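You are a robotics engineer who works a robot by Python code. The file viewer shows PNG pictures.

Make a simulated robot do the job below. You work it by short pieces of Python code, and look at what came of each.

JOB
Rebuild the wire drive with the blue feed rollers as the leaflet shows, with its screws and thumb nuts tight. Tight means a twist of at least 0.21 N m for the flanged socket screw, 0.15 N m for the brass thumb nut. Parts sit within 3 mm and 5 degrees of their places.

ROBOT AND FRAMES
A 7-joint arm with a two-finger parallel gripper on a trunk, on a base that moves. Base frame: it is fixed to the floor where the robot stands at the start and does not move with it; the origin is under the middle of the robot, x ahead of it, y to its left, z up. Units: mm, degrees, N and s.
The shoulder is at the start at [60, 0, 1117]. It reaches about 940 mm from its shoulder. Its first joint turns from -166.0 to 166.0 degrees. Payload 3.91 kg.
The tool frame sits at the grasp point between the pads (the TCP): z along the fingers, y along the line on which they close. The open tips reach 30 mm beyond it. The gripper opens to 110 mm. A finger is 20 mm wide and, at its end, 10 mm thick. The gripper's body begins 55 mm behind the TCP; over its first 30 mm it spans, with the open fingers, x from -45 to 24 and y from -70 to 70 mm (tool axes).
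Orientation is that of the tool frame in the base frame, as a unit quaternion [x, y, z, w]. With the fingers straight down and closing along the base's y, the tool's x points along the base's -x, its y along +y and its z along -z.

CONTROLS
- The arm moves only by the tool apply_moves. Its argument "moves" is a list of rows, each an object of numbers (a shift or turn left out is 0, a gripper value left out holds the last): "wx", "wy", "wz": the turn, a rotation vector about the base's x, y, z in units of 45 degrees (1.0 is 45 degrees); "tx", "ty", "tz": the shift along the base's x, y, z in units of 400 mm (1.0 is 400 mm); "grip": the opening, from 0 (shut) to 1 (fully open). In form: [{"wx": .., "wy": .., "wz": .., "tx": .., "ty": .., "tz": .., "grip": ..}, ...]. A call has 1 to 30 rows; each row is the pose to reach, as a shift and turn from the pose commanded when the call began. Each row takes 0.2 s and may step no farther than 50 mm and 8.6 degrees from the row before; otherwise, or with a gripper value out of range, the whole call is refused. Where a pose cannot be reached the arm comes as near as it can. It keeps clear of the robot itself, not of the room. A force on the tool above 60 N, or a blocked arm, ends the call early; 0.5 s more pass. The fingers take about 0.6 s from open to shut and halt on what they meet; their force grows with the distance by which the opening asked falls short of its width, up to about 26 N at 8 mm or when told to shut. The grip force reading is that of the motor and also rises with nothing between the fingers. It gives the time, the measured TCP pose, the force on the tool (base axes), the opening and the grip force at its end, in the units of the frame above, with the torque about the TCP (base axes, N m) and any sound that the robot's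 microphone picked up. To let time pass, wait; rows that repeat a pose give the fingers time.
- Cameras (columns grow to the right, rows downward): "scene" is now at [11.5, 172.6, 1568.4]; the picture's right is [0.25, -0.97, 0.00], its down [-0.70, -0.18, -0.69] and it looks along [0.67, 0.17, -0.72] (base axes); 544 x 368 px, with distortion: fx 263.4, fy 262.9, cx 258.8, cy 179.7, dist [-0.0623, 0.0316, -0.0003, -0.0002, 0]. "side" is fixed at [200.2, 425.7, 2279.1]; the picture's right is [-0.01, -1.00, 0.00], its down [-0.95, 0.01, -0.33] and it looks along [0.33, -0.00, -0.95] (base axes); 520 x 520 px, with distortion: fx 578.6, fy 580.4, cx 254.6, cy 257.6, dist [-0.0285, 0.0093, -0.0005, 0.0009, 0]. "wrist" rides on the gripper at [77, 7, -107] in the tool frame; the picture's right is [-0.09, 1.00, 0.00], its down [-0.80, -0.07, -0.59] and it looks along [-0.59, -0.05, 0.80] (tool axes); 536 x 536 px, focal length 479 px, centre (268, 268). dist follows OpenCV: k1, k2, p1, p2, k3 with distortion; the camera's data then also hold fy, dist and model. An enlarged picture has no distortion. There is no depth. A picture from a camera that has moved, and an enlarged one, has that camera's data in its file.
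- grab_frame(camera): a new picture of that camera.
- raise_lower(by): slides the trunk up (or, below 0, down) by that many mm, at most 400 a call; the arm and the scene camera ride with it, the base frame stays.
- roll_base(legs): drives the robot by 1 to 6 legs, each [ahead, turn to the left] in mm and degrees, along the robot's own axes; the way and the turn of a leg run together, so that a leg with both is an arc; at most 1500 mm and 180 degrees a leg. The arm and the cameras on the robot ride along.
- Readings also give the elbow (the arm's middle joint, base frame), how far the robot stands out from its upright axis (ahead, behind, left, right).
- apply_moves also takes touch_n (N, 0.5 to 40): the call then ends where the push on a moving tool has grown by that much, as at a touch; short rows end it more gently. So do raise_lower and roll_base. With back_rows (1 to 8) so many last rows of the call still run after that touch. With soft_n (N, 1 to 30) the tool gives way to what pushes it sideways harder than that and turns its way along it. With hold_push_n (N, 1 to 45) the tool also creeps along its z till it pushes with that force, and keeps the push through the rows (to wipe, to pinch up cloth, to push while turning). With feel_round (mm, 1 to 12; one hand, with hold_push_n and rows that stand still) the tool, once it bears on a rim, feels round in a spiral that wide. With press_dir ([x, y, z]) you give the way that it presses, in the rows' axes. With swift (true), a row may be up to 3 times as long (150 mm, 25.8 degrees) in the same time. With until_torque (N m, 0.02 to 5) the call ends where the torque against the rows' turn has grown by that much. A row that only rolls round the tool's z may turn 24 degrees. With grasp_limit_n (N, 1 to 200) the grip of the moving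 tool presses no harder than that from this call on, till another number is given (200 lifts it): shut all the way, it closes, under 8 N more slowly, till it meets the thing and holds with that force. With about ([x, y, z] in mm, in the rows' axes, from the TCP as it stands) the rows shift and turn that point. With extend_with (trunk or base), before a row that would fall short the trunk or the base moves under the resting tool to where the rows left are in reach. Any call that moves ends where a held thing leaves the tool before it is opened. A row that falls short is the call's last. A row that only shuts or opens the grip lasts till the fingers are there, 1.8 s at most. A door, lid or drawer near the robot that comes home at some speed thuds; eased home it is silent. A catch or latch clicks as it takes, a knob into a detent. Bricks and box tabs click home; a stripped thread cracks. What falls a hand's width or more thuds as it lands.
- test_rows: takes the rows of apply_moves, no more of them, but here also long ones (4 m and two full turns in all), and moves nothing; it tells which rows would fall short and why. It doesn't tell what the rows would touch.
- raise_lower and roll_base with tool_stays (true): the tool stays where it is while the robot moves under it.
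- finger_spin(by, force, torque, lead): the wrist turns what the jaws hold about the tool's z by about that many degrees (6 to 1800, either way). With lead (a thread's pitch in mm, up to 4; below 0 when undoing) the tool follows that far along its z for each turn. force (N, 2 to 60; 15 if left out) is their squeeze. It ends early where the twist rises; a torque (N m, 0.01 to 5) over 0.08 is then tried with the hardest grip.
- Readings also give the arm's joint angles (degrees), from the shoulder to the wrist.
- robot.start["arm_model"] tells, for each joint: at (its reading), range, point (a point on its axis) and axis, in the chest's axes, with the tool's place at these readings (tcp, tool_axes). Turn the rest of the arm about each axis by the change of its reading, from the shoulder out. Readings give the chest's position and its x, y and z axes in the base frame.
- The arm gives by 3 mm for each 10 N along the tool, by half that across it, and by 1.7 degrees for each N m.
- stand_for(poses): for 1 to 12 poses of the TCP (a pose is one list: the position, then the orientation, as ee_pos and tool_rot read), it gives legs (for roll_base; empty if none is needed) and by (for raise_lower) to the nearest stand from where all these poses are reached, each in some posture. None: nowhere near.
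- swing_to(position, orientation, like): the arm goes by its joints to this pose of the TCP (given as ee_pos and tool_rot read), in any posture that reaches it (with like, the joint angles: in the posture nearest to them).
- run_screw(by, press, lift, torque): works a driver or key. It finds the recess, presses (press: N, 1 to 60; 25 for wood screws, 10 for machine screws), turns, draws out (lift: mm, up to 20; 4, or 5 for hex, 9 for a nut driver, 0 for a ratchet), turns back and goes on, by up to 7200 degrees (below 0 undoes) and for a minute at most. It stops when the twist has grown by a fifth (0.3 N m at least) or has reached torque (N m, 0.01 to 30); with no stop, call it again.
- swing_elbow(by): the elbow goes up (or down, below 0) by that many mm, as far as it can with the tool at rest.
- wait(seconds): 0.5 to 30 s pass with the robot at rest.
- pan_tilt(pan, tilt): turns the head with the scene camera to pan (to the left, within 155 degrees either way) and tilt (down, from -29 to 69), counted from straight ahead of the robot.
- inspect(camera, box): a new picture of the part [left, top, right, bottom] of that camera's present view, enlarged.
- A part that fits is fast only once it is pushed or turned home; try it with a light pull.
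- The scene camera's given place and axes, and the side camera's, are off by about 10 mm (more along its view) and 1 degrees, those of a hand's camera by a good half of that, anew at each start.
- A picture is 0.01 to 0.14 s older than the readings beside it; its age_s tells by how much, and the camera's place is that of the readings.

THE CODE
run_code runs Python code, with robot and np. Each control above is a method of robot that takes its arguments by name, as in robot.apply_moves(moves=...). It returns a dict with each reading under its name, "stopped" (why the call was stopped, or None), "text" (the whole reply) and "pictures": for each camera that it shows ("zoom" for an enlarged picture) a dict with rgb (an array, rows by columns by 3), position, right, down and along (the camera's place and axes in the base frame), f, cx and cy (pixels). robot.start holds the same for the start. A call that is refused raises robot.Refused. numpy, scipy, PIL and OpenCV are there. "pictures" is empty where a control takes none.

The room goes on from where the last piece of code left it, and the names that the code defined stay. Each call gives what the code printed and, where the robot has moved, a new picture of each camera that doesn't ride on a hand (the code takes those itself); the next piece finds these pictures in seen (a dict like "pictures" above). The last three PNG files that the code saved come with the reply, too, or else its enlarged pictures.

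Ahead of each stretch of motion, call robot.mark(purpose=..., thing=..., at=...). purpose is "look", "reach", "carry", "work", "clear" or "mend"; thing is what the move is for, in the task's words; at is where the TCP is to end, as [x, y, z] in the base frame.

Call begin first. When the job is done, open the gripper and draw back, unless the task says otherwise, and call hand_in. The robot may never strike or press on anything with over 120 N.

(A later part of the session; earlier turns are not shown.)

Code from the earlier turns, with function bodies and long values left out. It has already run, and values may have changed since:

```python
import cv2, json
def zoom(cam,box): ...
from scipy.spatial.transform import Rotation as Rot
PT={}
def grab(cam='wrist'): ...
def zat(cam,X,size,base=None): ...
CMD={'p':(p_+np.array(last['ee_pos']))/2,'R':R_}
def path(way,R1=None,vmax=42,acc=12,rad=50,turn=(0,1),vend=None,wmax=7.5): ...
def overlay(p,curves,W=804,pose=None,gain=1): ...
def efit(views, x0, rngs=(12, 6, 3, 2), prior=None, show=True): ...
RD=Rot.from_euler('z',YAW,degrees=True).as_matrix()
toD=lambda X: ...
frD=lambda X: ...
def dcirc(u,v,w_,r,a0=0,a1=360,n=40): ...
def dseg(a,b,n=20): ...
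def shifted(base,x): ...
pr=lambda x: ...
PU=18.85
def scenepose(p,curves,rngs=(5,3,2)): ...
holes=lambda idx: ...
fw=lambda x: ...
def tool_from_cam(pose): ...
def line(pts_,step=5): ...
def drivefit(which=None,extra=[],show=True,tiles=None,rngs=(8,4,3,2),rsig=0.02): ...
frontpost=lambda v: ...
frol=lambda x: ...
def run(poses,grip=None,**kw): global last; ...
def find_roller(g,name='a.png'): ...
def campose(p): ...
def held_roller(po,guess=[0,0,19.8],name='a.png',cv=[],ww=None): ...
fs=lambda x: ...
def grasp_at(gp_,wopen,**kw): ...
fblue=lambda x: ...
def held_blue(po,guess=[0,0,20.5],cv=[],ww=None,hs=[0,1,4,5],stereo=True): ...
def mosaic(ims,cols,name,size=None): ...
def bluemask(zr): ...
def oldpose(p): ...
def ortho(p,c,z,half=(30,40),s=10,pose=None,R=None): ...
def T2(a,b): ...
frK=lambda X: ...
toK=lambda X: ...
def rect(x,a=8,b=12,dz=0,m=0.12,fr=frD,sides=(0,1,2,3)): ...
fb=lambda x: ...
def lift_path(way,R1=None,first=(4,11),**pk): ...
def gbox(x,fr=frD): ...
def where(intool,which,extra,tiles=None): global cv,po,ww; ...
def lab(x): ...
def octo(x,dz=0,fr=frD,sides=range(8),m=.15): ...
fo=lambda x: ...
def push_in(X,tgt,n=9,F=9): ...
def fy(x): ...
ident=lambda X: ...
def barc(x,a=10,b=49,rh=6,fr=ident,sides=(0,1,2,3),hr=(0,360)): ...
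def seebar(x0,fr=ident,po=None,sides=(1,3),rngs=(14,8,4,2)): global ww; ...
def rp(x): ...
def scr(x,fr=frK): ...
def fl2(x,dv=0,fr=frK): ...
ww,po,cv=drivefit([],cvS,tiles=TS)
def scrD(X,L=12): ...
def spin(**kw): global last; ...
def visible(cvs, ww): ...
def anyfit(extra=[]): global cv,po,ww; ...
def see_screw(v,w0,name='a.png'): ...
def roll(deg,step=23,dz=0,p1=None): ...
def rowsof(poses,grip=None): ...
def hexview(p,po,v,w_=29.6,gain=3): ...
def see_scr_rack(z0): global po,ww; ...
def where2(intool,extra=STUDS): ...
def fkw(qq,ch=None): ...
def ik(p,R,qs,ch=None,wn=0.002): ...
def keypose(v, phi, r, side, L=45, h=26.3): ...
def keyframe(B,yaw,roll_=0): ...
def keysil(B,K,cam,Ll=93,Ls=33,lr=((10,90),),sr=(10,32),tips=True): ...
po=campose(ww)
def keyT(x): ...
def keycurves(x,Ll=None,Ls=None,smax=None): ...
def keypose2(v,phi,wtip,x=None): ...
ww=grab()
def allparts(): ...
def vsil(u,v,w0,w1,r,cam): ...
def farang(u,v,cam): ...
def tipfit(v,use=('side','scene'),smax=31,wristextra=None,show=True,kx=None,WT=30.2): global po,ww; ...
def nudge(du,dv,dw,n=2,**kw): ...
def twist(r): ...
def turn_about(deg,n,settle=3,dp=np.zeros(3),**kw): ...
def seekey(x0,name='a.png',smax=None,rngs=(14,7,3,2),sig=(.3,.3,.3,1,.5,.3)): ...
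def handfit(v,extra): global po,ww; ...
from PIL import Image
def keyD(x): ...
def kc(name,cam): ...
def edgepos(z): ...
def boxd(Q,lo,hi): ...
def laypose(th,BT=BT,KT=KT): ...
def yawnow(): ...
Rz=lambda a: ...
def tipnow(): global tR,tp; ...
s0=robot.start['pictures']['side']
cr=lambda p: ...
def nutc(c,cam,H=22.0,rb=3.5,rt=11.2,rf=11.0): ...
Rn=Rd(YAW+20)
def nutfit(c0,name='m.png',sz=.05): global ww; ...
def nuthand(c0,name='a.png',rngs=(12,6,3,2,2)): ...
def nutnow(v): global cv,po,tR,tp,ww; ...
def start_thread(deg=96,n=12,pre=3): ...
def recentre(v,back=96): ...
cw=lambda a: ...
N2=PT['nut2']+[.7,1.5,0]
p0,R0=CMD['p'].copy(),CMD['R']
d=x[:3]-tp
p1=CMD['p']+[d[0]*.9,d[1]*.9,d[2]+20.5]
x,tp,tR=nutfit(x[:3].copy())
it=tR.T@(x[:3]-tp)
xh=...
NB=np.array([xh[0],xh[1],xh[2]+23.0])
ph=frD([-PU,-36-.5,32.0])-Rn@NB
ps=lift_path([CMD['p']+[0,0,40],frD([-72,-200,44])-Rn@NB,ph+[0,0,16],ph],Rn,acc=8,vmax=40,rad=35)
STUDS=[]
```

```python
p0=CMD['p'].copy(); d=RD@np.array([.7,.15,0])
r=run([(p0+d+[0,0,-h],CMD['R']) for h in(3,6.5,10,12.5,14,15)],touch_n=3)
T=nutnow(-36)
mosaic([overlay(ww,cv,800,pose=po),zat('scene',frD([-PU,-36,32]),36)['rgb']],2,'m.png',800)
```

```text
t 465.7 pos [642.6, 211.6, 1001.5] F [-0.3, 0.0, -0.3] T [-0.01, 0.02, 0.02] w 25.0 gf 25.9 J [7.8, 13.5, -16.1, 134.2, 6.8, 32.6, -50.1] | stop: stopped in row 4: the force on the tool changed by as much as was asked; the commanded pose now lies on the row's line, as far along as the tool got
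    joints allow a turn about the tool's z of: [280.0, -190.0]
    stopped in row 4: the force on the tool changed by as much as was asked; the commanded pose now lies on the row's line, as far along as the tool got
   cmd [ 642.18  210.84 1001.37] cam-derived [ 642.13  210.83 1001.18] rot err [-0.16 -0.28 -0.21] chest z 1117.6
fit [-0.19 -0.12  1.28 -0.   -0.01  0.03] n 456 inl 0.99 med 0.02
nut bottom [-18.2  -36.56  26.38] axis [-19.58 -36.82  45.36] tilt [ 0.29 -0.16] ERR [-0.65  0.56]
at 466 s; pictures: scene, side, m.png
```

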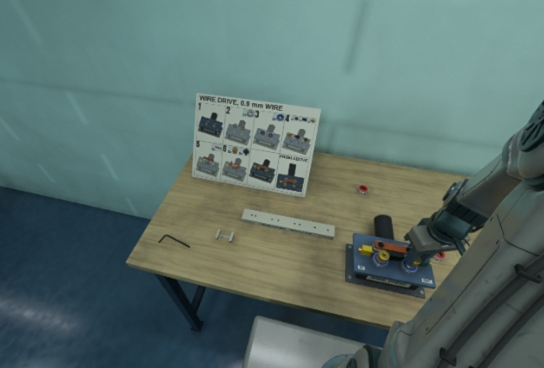

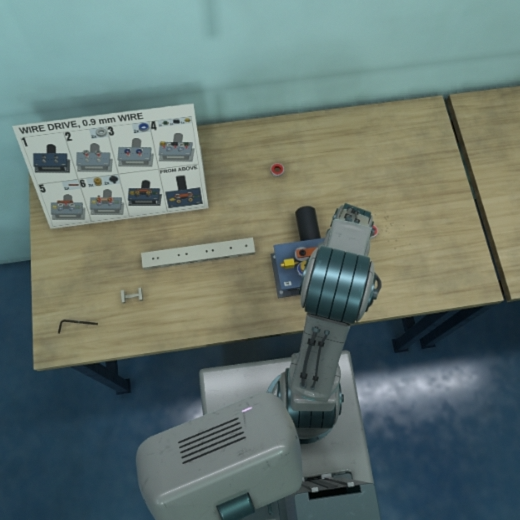

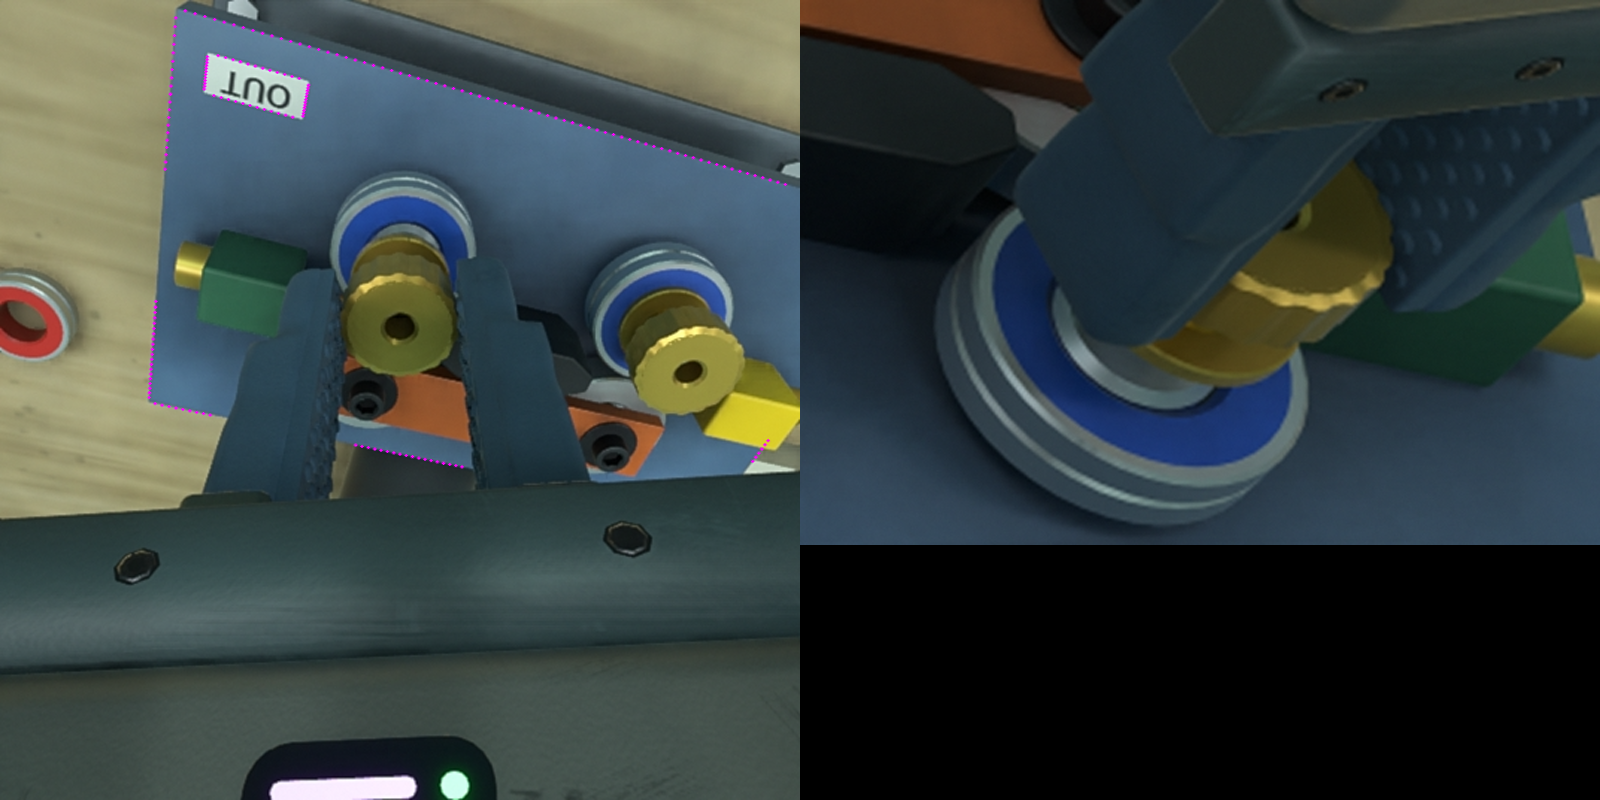

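```python
robot.mark(purpose='work',thing='brass thumb nut',at=[float(a) for a in frD([-PU,-36,60])])
p1=CMD['p']+RD@np.array([-.5,.55,0])
r=run([(p1,CMD['R'])]*7,hold_push_n=4); T=nutnow(-36)
if T[2]<22.5:
    TIP=NB.copy(); r=start_thread(pre=1); T=nutnow(-36)
xh2=nuthand(xh[:3],rngs=(4,3,2))
mosaic([overlay(ww,cv,800,pose=po),zat('scene',frD([-PU,-36,32]),36)['rgb']],2,'m.png',800)
```

```text
t 467.2 pos [641.3, 212.7, 996.6] F [0.0, 0.8, 4.2] T [0.01, 0.03, -0.01] w 25.0 gf 25.6 J [8.1, 14.2, -15.8, 134.5, 7.3, 31.7, -50.6] | stop: None
    mean force: [0.12, 0.81, 0.79]
    joints allow a turn about the tool's z of: [280.0, -190.0]
   cmd [641.61 211.32 996.51] cam-derived [640.73 212.18 996.42] rot err [-0.12 -0.3  -0.14] chest z 1117.7
fit [ 0.46 -0.94  0.7  -0.   -0.    0.01] n 454 inl 1.0 med 0.01
nut bottom [-18.85 -35.95  21.04] axis [-20.25 -36.22  40.02] tilt [ 0.31 -0.13] ERR [ 0.   -0.05]
t 470.3 pos [643.0, 213.8, 995.7] F [-0.7, -0.5, 3.5] T [-0.05, 0.02, 0.02] w 25.0 gf 26.1 J [-10.2, 16.7, -35.8, 134.3, 17.3, 33.3, 35.9] | stop: None
    joints allow a turn about the tool's z of: [180.0, -290.0]
   cmd [642.49 213.11 995.57] cam-derived [643.02 212.63 995.43] rot err [-0.27  0.06 -0.09] chest z 1117.7
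   >> F drive [-0.76 -0.4   3.5 ] M about tip [-0.02 -0.01  0.02] twist 0.021 0.021
fit [  35.98 -279.63    1.13    0.     -0.      0.  ] n 3 inl 1.0 med 0.0
nut bottom [ -19.28 -318.48   20.48] axis [ -19.44 -317.06   39.45] tilt [-0.06 -0.27] ERR [  0.43 282.48]
fit [-1.78 -0.15 21.75 -0.25  0.55 22.89] n 173 inl 0.98 med 0.22
at 470 s; pictures: scene, side, a.png, m.png
```

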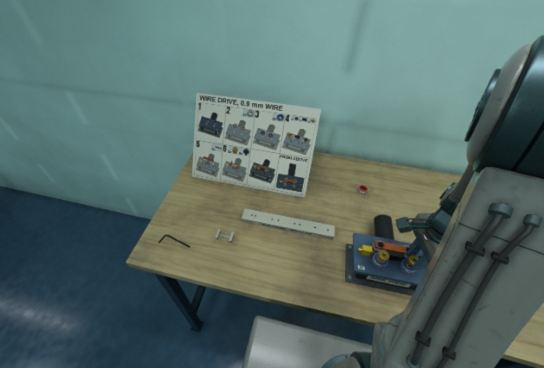

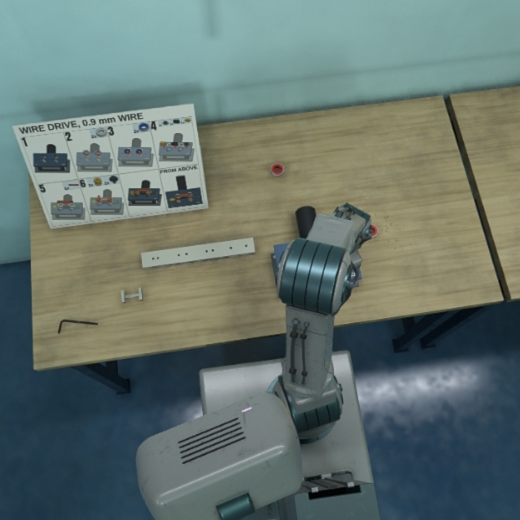

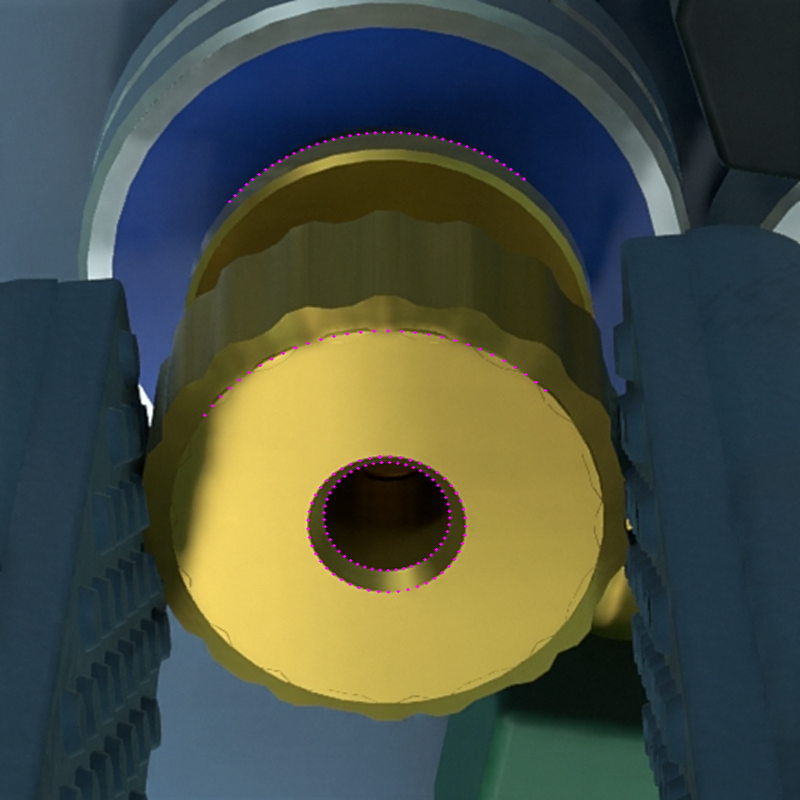

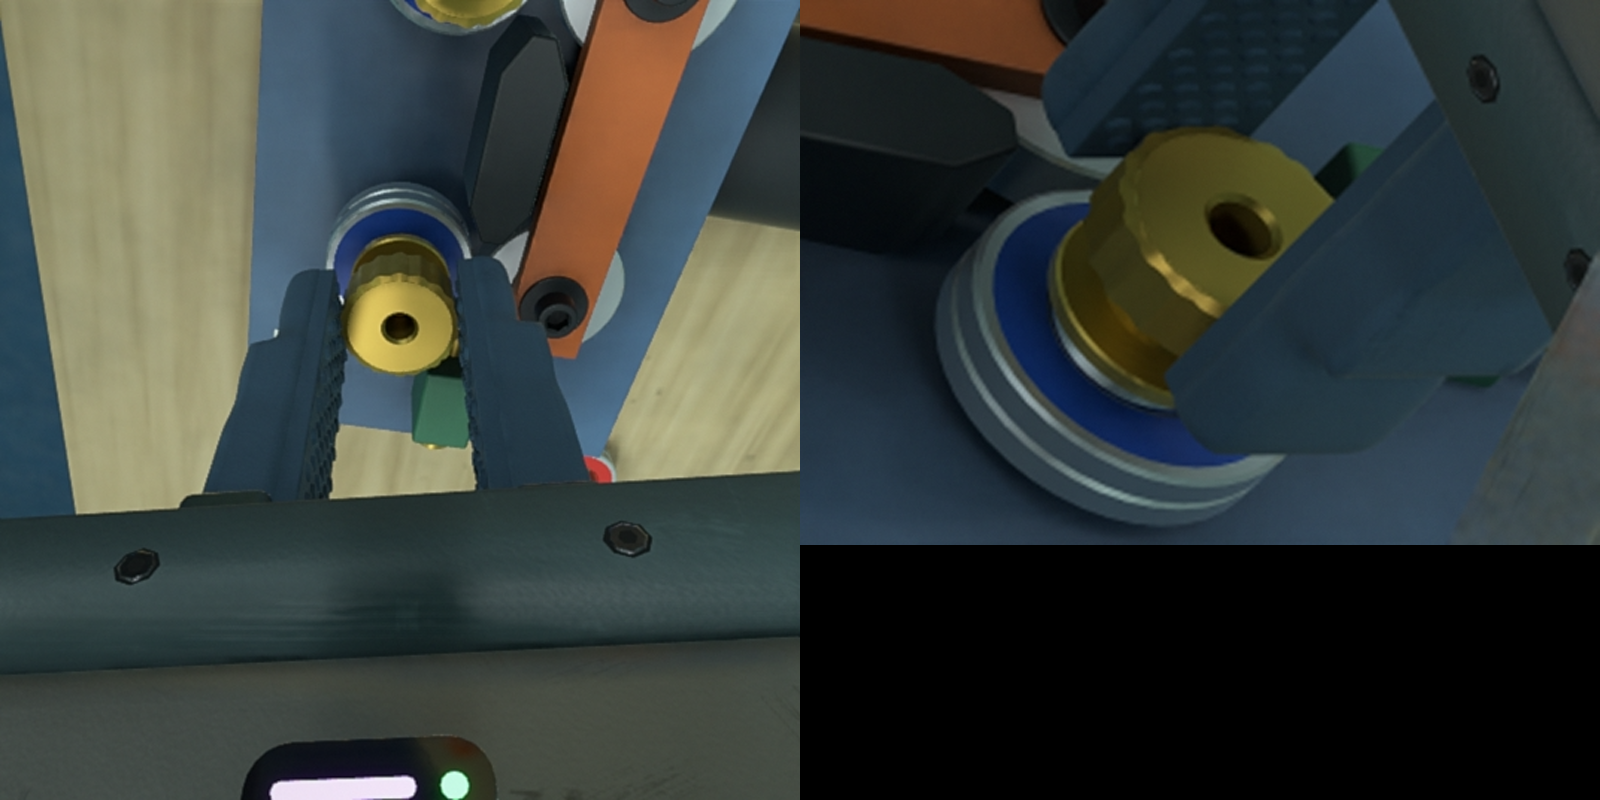

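```python
p0,R0=CMD['p'].copy(),CMD['R']; d=R0@np.array([xh[0],xh[1],0])+[0,0,.6]
roll_=lambda a:R0@Rot.from_euler('z',-a,degrees=True).as_matrix()
r=run([(p0,R0),(p0+d,roll_(8))]+[(p0+d,roll_(8+22*(i+1))) for i in range(4)],34)
NB=np.array([0,0,42.5]); T=nutnow(-36); xh2=nuthand(np.array([0,0,20.]),rngs=(10,6,4,3,2))
if np.linalg.norm(T[:2]-[-PU,-36])<.9:
    r=spin(by=1800,force=15,torque=0.24,lead=1.0)
    print([l for l in r['text'].split('\n') if 'sound' in l.lower() or 'hear' in l.lower()])
mosaic([grab()['rgb'],zat('scene',frD([-PU,-36,32]),36)['rgb']],2,'m.png',800)
```

```text
t 472.2 pos [643.4, 212.7, 995.2] F [-0.2, 0.6, 1.2] T [-0.02, 0.03, -0.02] w 33.9 gf 0.1 J [10.3, 14.3, -13.3, 134.4, 6.2, 31.5, -50.0] | stop: None
    joints allow a turn about the tool's z of: [280.0, -190.0]
   cmd [642.85 211.82 996.17] cam-derived [643.03 211.95 993.29] rot err [-0.08 -0.26  0.49] chest z 1117.6
fit [-0.65 -0.49  2.74 -0.   -0.   -0.03] n 441 inl 1.0 med 0.24
nut bottom [-18.96 -36.22  21.42] axis [-19.04 -36.19  38.92] tilt [ 0.27 -0.08] ERR [0.11 0.22]
fit [-0.45  0.18 20.62 -0.22  0.01 23.15] n 169 inl 0.93 med 0.23
t 534.5 pos [642.8, 212.4, 988.5] F [-0.1, -0.4, -0.2] T [0.0, -0.01, -0.03] w 40.0 gf 0.0 J [13.7, 14.8, -9.5, 135.0, 4.7, 29.9, -28.9] | stop: the twist at the wrist rose to the torque asked for
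    mean force: [-0.33, -0.01, 0.3]
    fingers rolled: 1394.0
    strokes: 11
    stopped: the twist at the wrist rose to the torque asked for
yaw 8.486753735035215 tilt [ 0.65 -0.28] D [-18.81 -35.61  56.67]
[]
at 534 s; pictures: scene, side, a.png, m.png
```

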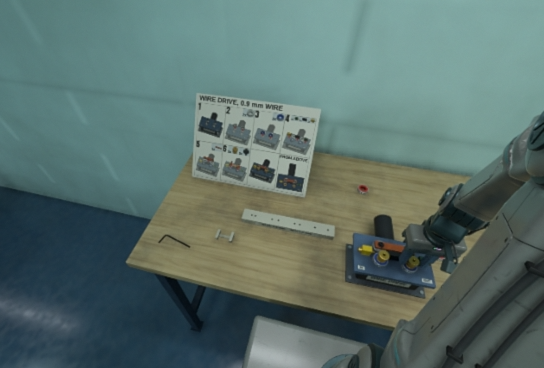

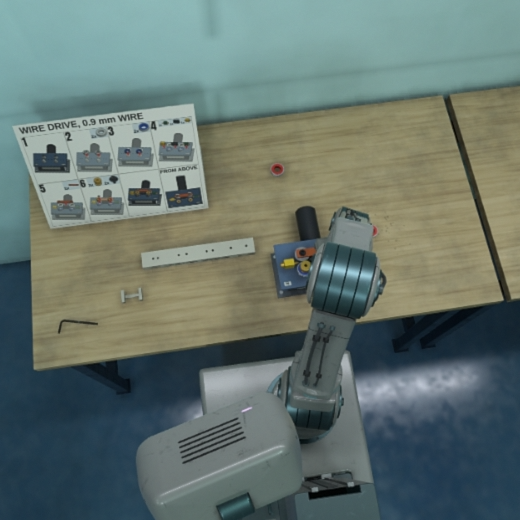

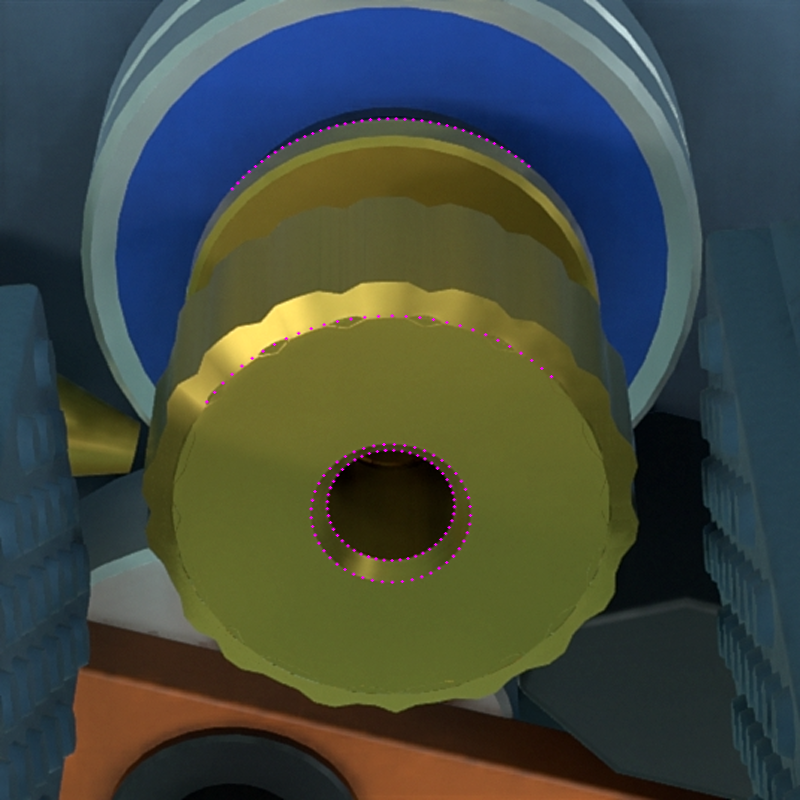

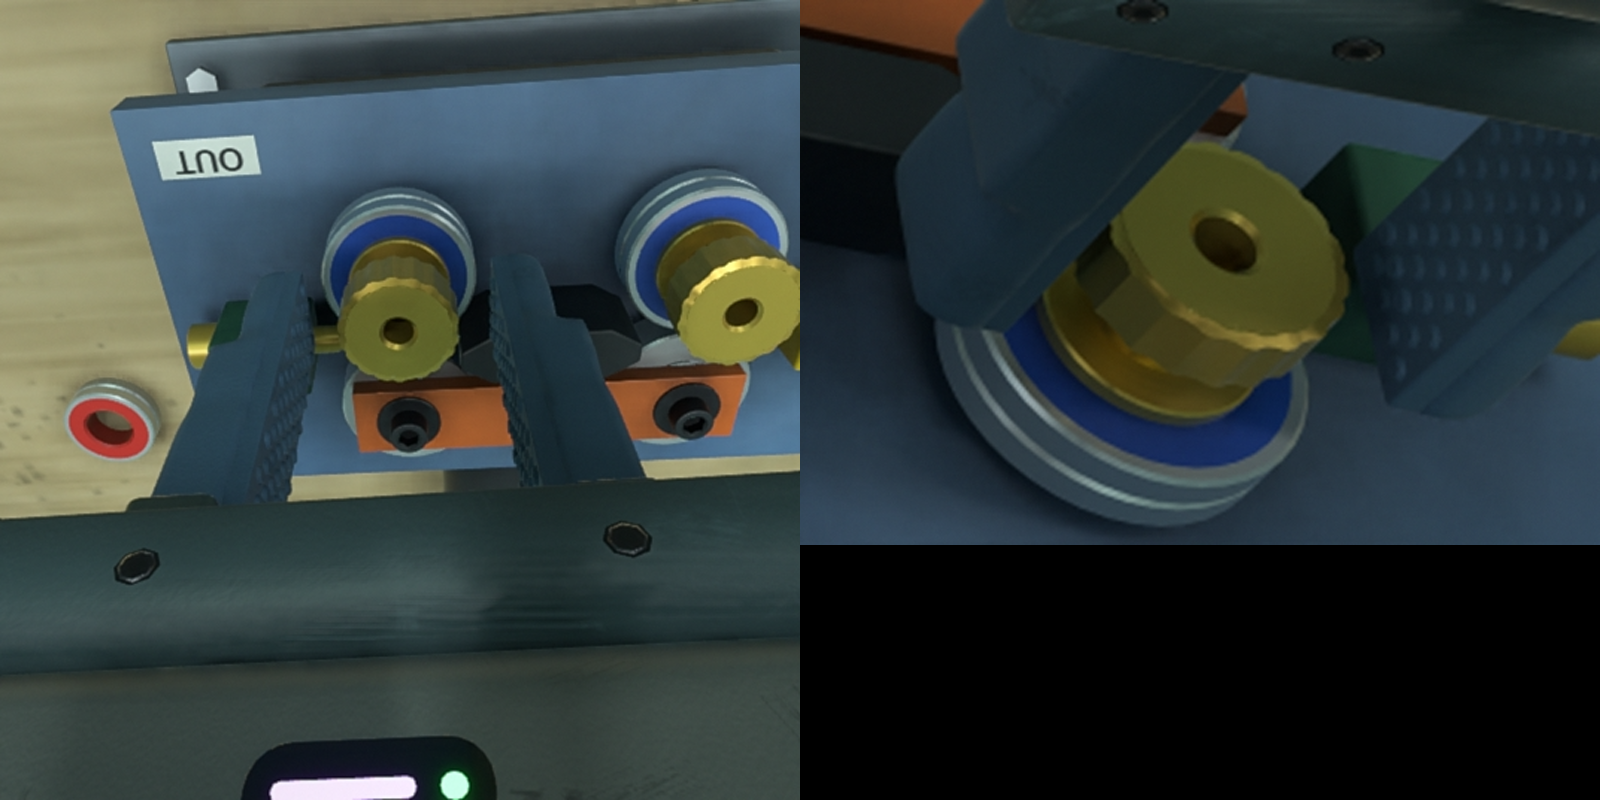

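```python
T=nutnow(-36)
for v in(36,-36):
    z=zat('wrist',frD([-PU,v,39]),120,ww)
    xx=efit([(z,lambda x:[dcirc(-PU,v,x[0],4.18),dcirc(-PU,v,x[0]-.85,3.35)],po)],[39.5],rngs=(6,4,2))
robot.mark(purpose='clear',thing='wire drive',at=[600.,20.,1130.])
ps=lift_path([CMD['p']+[0,0,70],np.array([600.,20,1130])],acc=8,vmax=40,rad=45)
print(robot.test_rows(moves=rowsof(ps,40))['text'])
r=run(ps,[40]*5+[80]*(len(ps)-5))
zs=zat('side',frD([0,0,20]),105); zc=zat('scene',frD([0,0,10]),110); zl=zoom('side',[120,140,215,235]); 
mosaic([zs['rgb'],zc['rgb'],zl['rgb'],zoom('side',[10,90,215,295])['rgb']],2,'m.png',900)
```

```text
fit [-0.87  0.29  1.    0.   -0.    0.08] n 427 inl 1.0 med 0.24
nut bottom [-19.36 -35.76  15.46] axis [-19.55 -35.65  32.95] tilt [ 0.65 -0.27] ERR [ 0.51 -0.24]
fit [40.04] n 75 inl 0.49 med 1.01
fit [39.81] n 79 inl 0.73 med 0.75
every row is in reach
t 537.4 pos [601.3, 17.9, 1132.4] F [0.3, 0.5, 0.0] T [0.0, 0.0, 0.02] w 79.9 gf 0.1 J [30.7, 8.3, -22.7, 114.0, 4.2, 57.8, -57.3] | stop: None
    joints allow a turn about the tool's z of: [290.0, -120.0]
   cmd [ 600.   20. 1130.] cam-derived [ 600.37   18.18 1131.41] rot err [-0.18 -0.61 -0.12] chest z 1117.7
at 537 s; pictures: scene, side, m.png
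```

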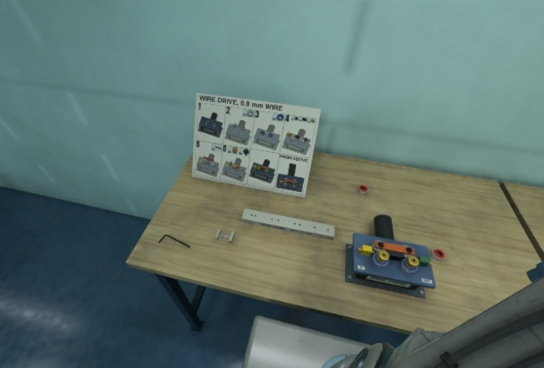

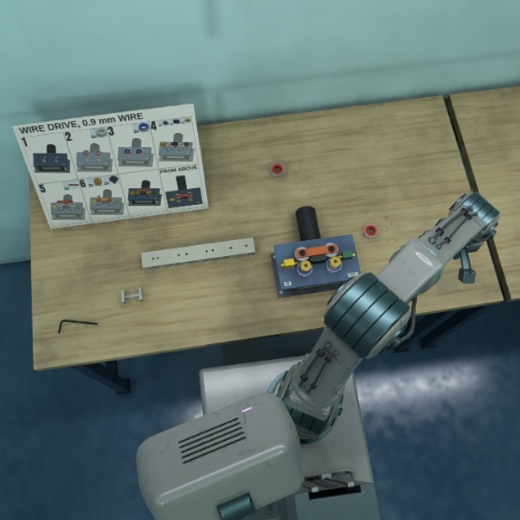

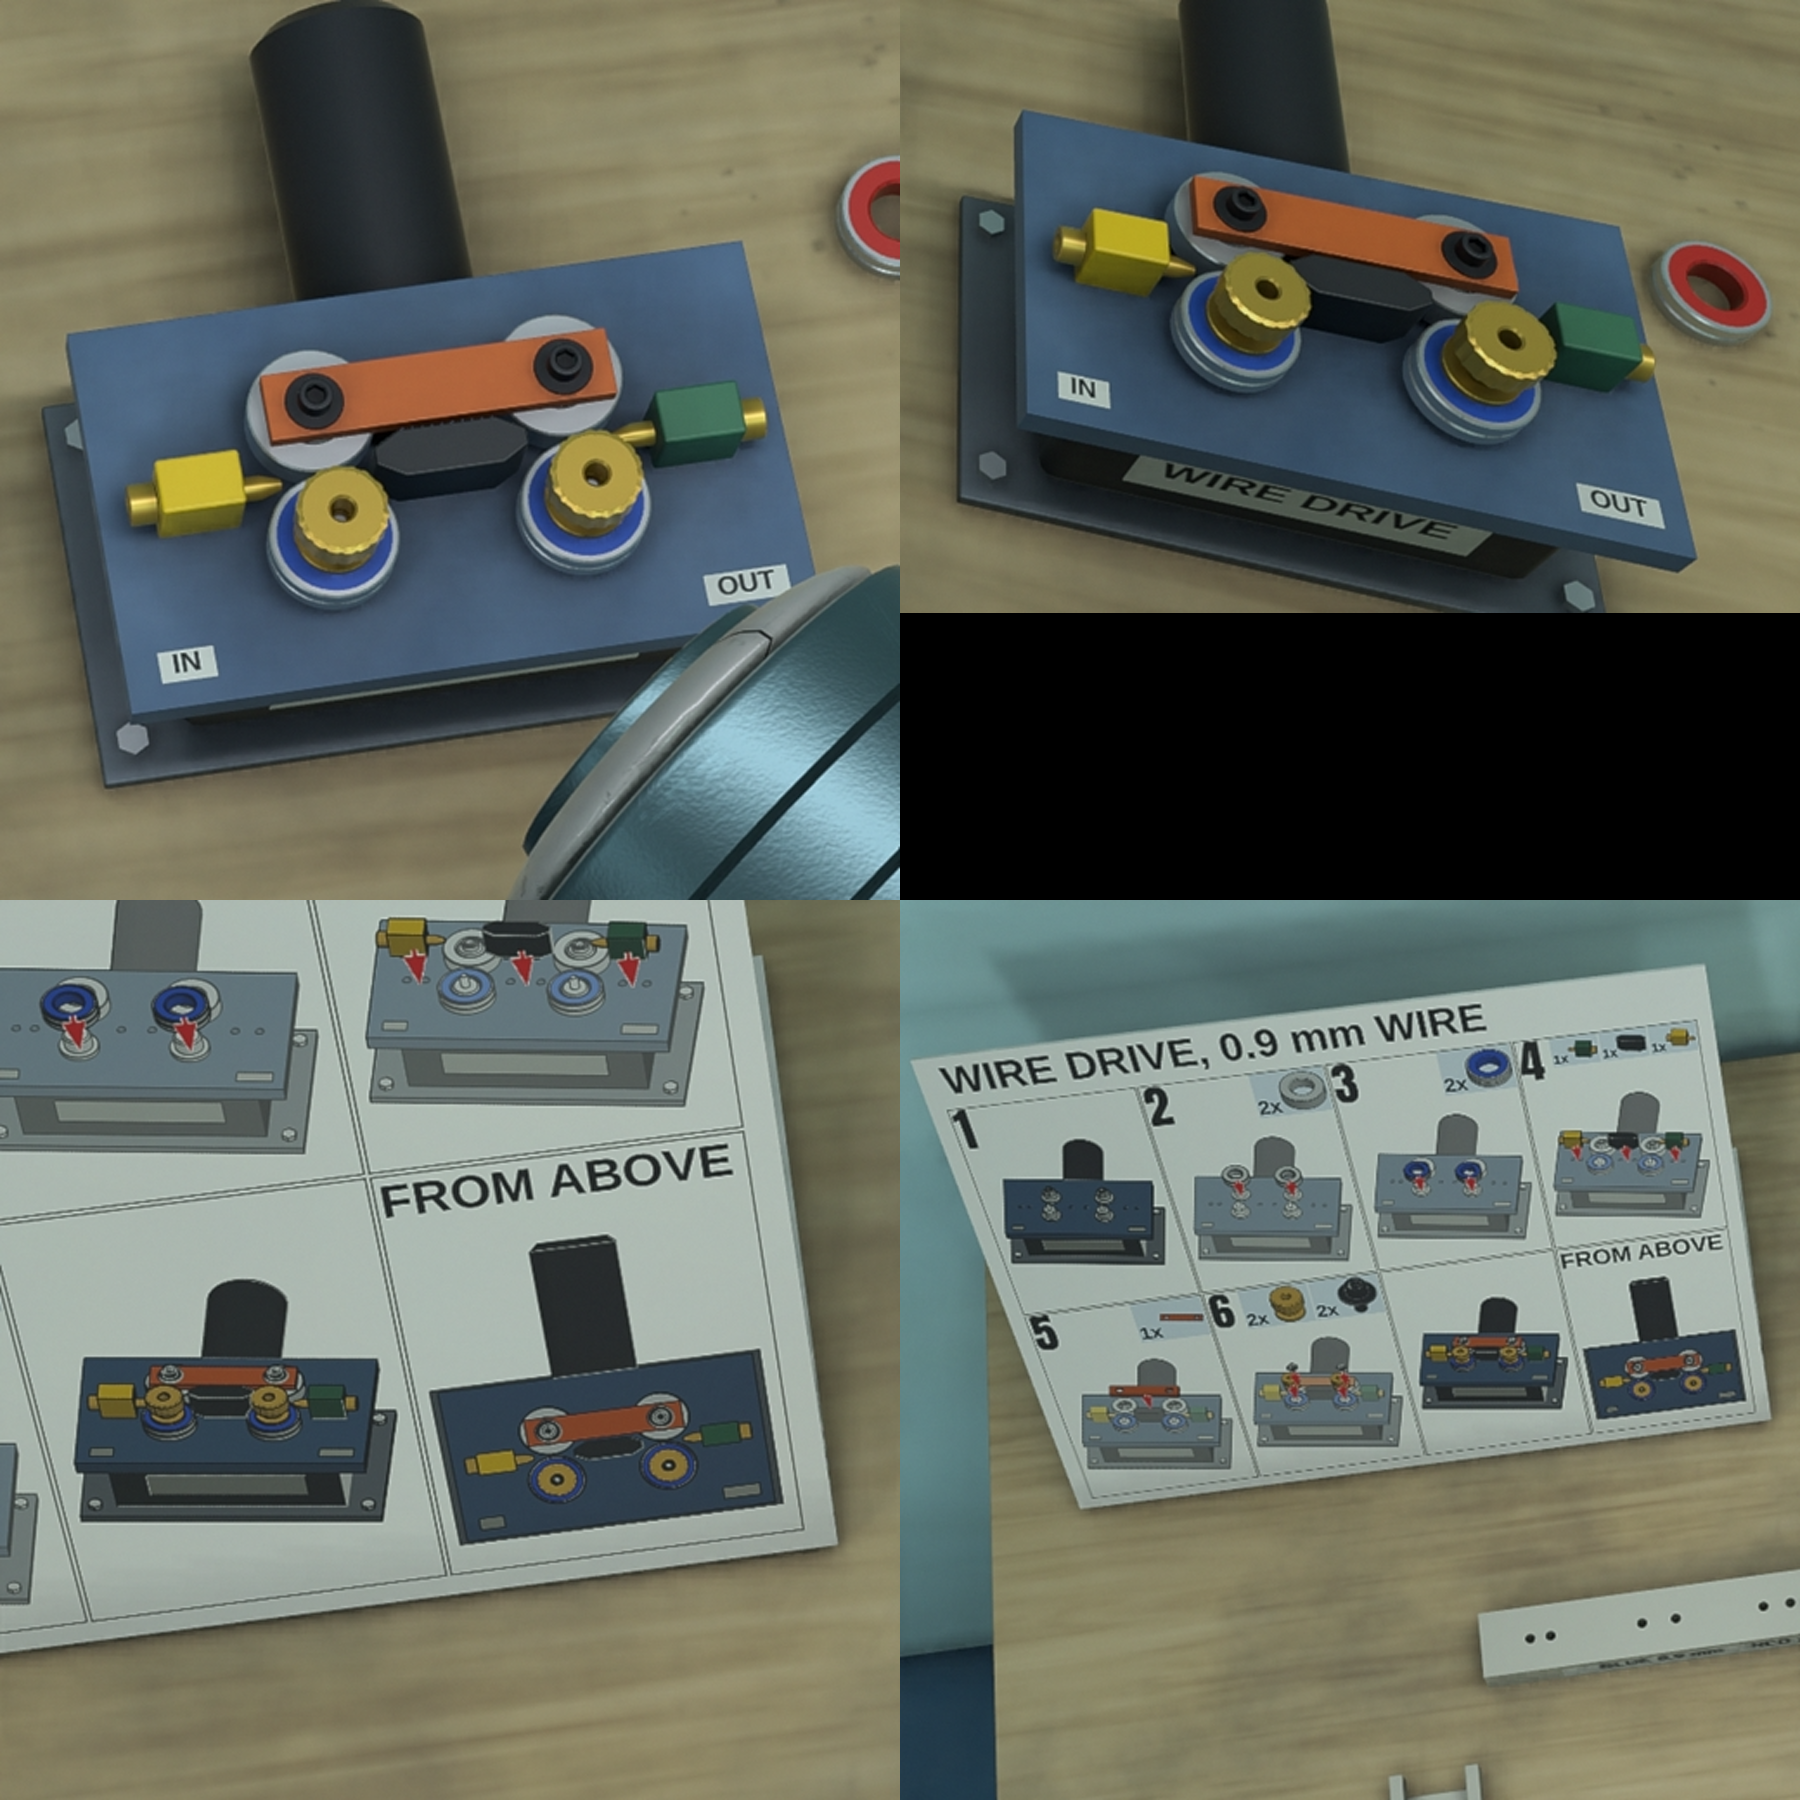

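```python
s1=grab('side')
cr=lambda p:cv2.resize(np.asarray(p['rgb'])[90:380,0:480],None,fx=3,fy=3,interpolation=cv2.INTER_CUBIC)
Image.fromarray(np.vstack([cr(s0),cr(s1)]).astype(np.uint8)).save('m.png')
mosaic([np.clip(zat('scene',frD([0,v,15]),48)['rgb']*1.5,0,255).astype(np.uint8) for v in(55,-50)],2,'a.png',900)
```

```text
at 537 s; pictures: m.png, a.png
```

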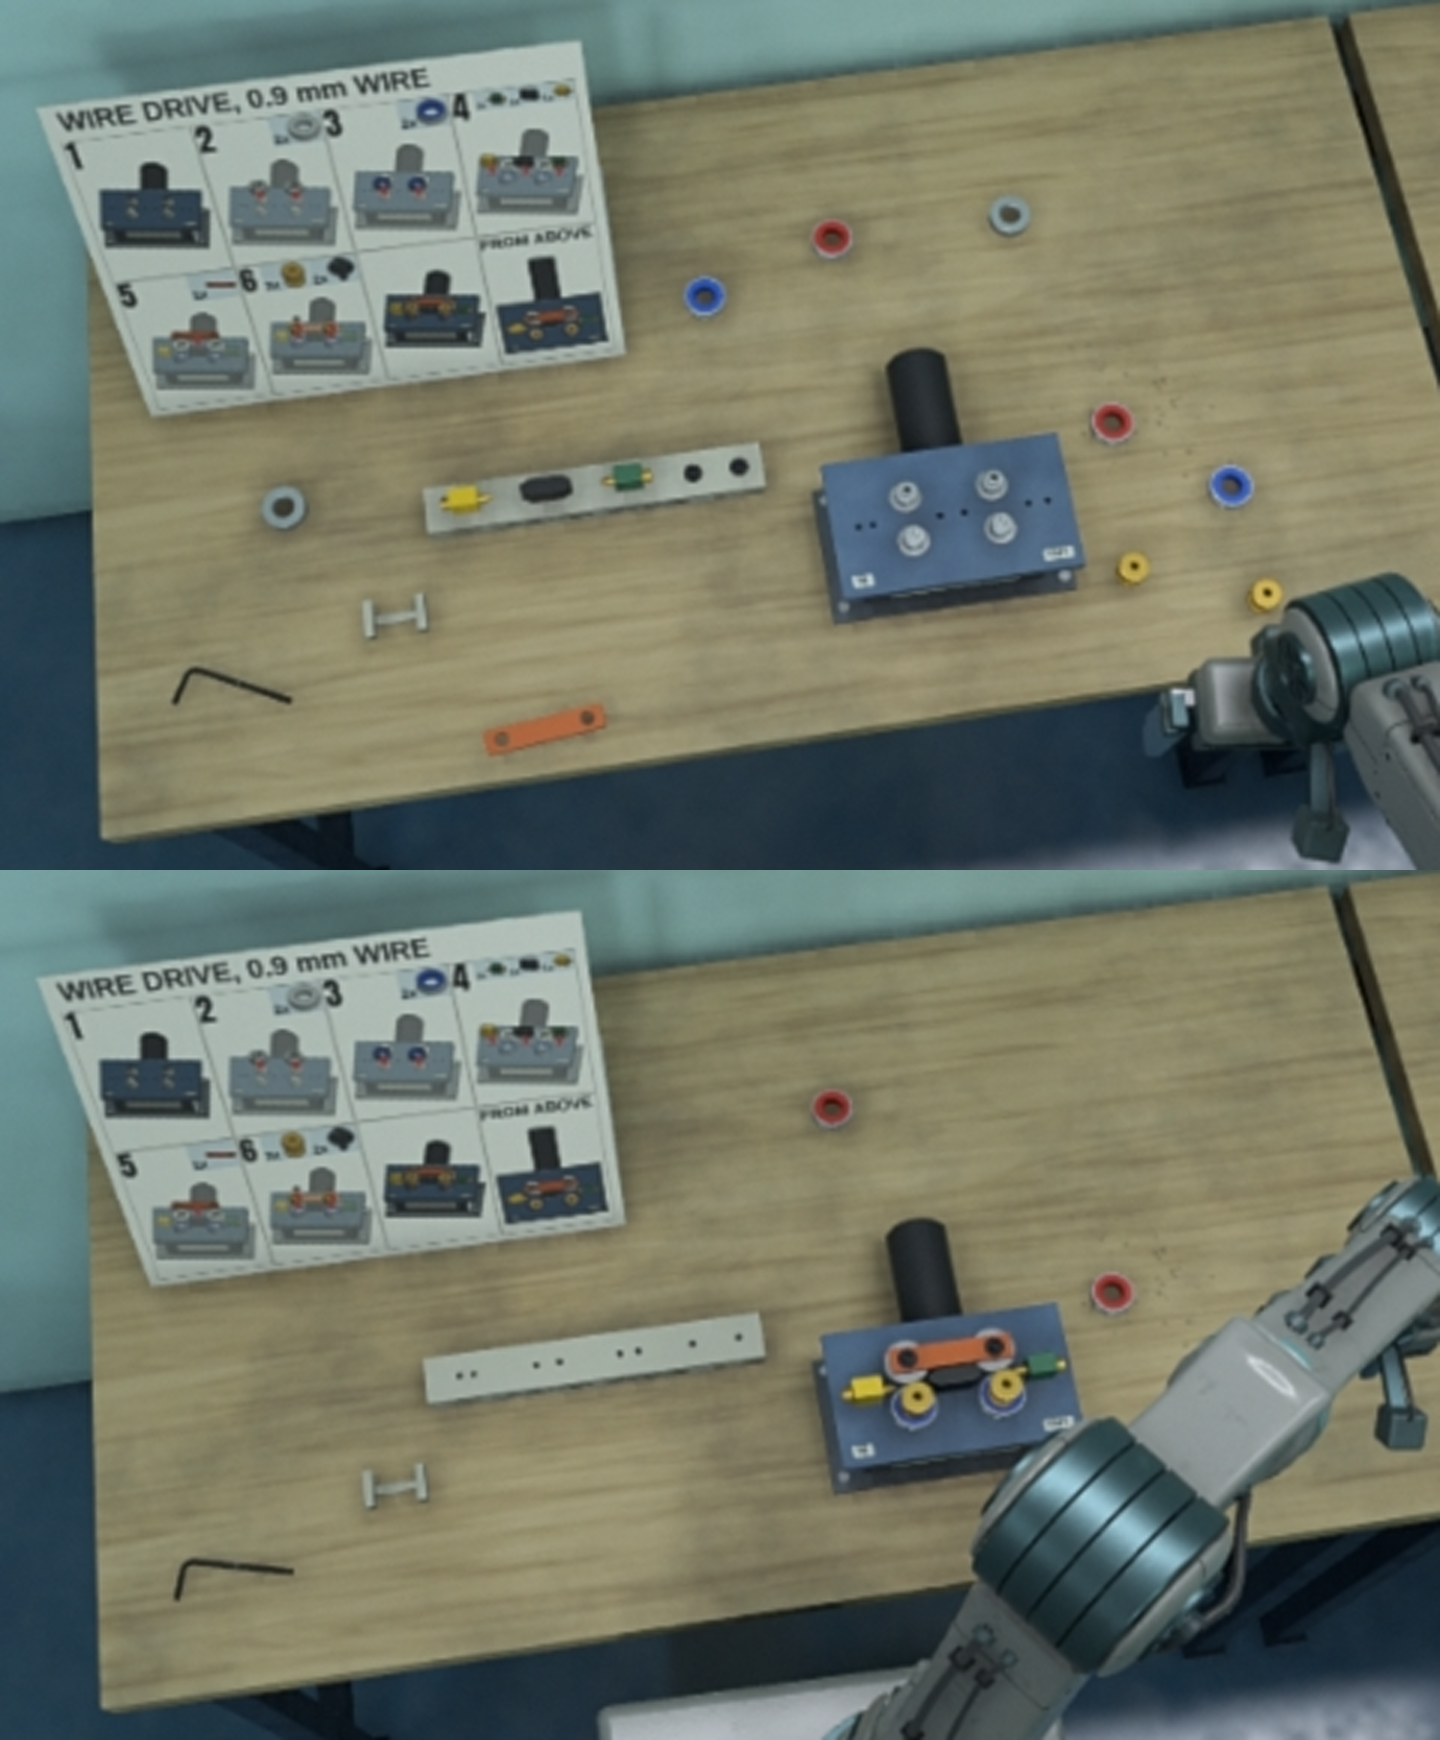

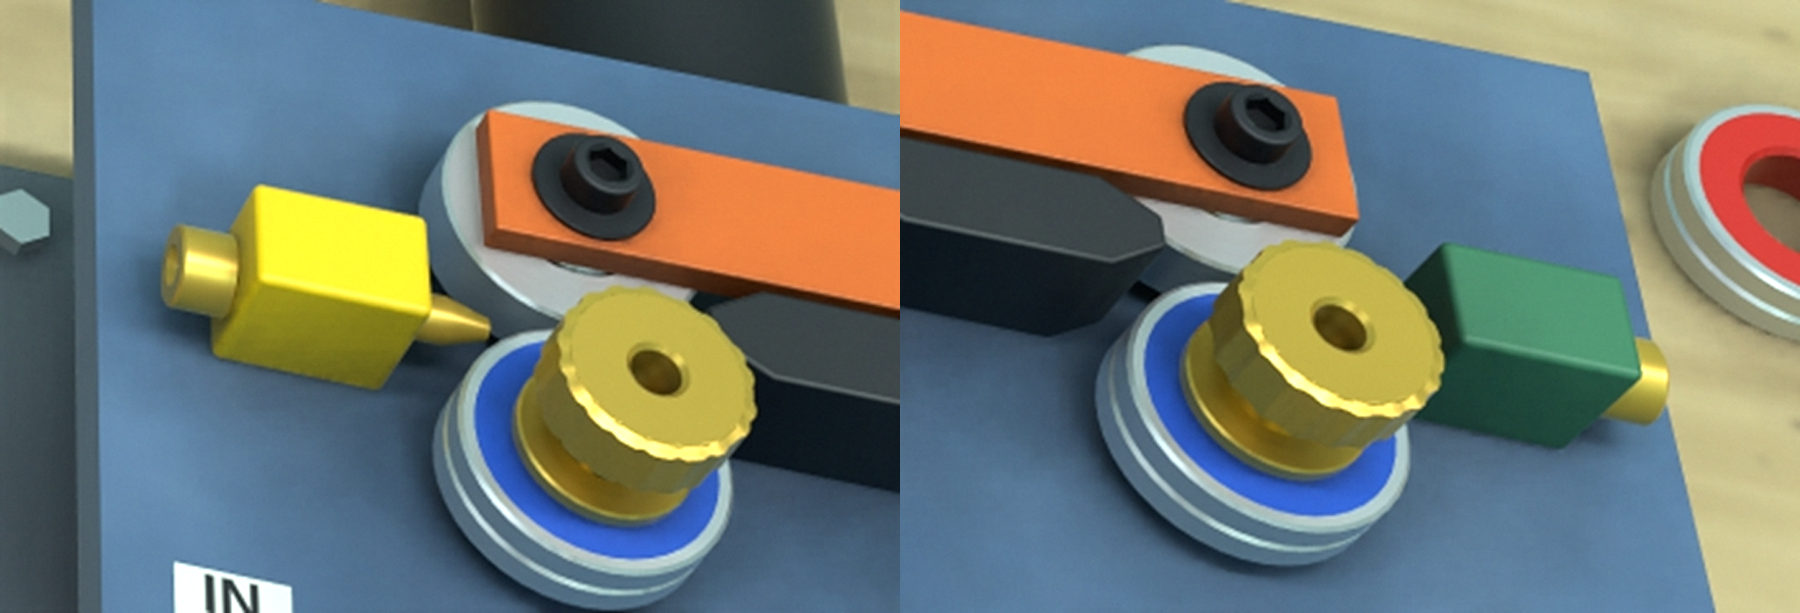

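Request:
hand_in()

```text
Handed in.
```

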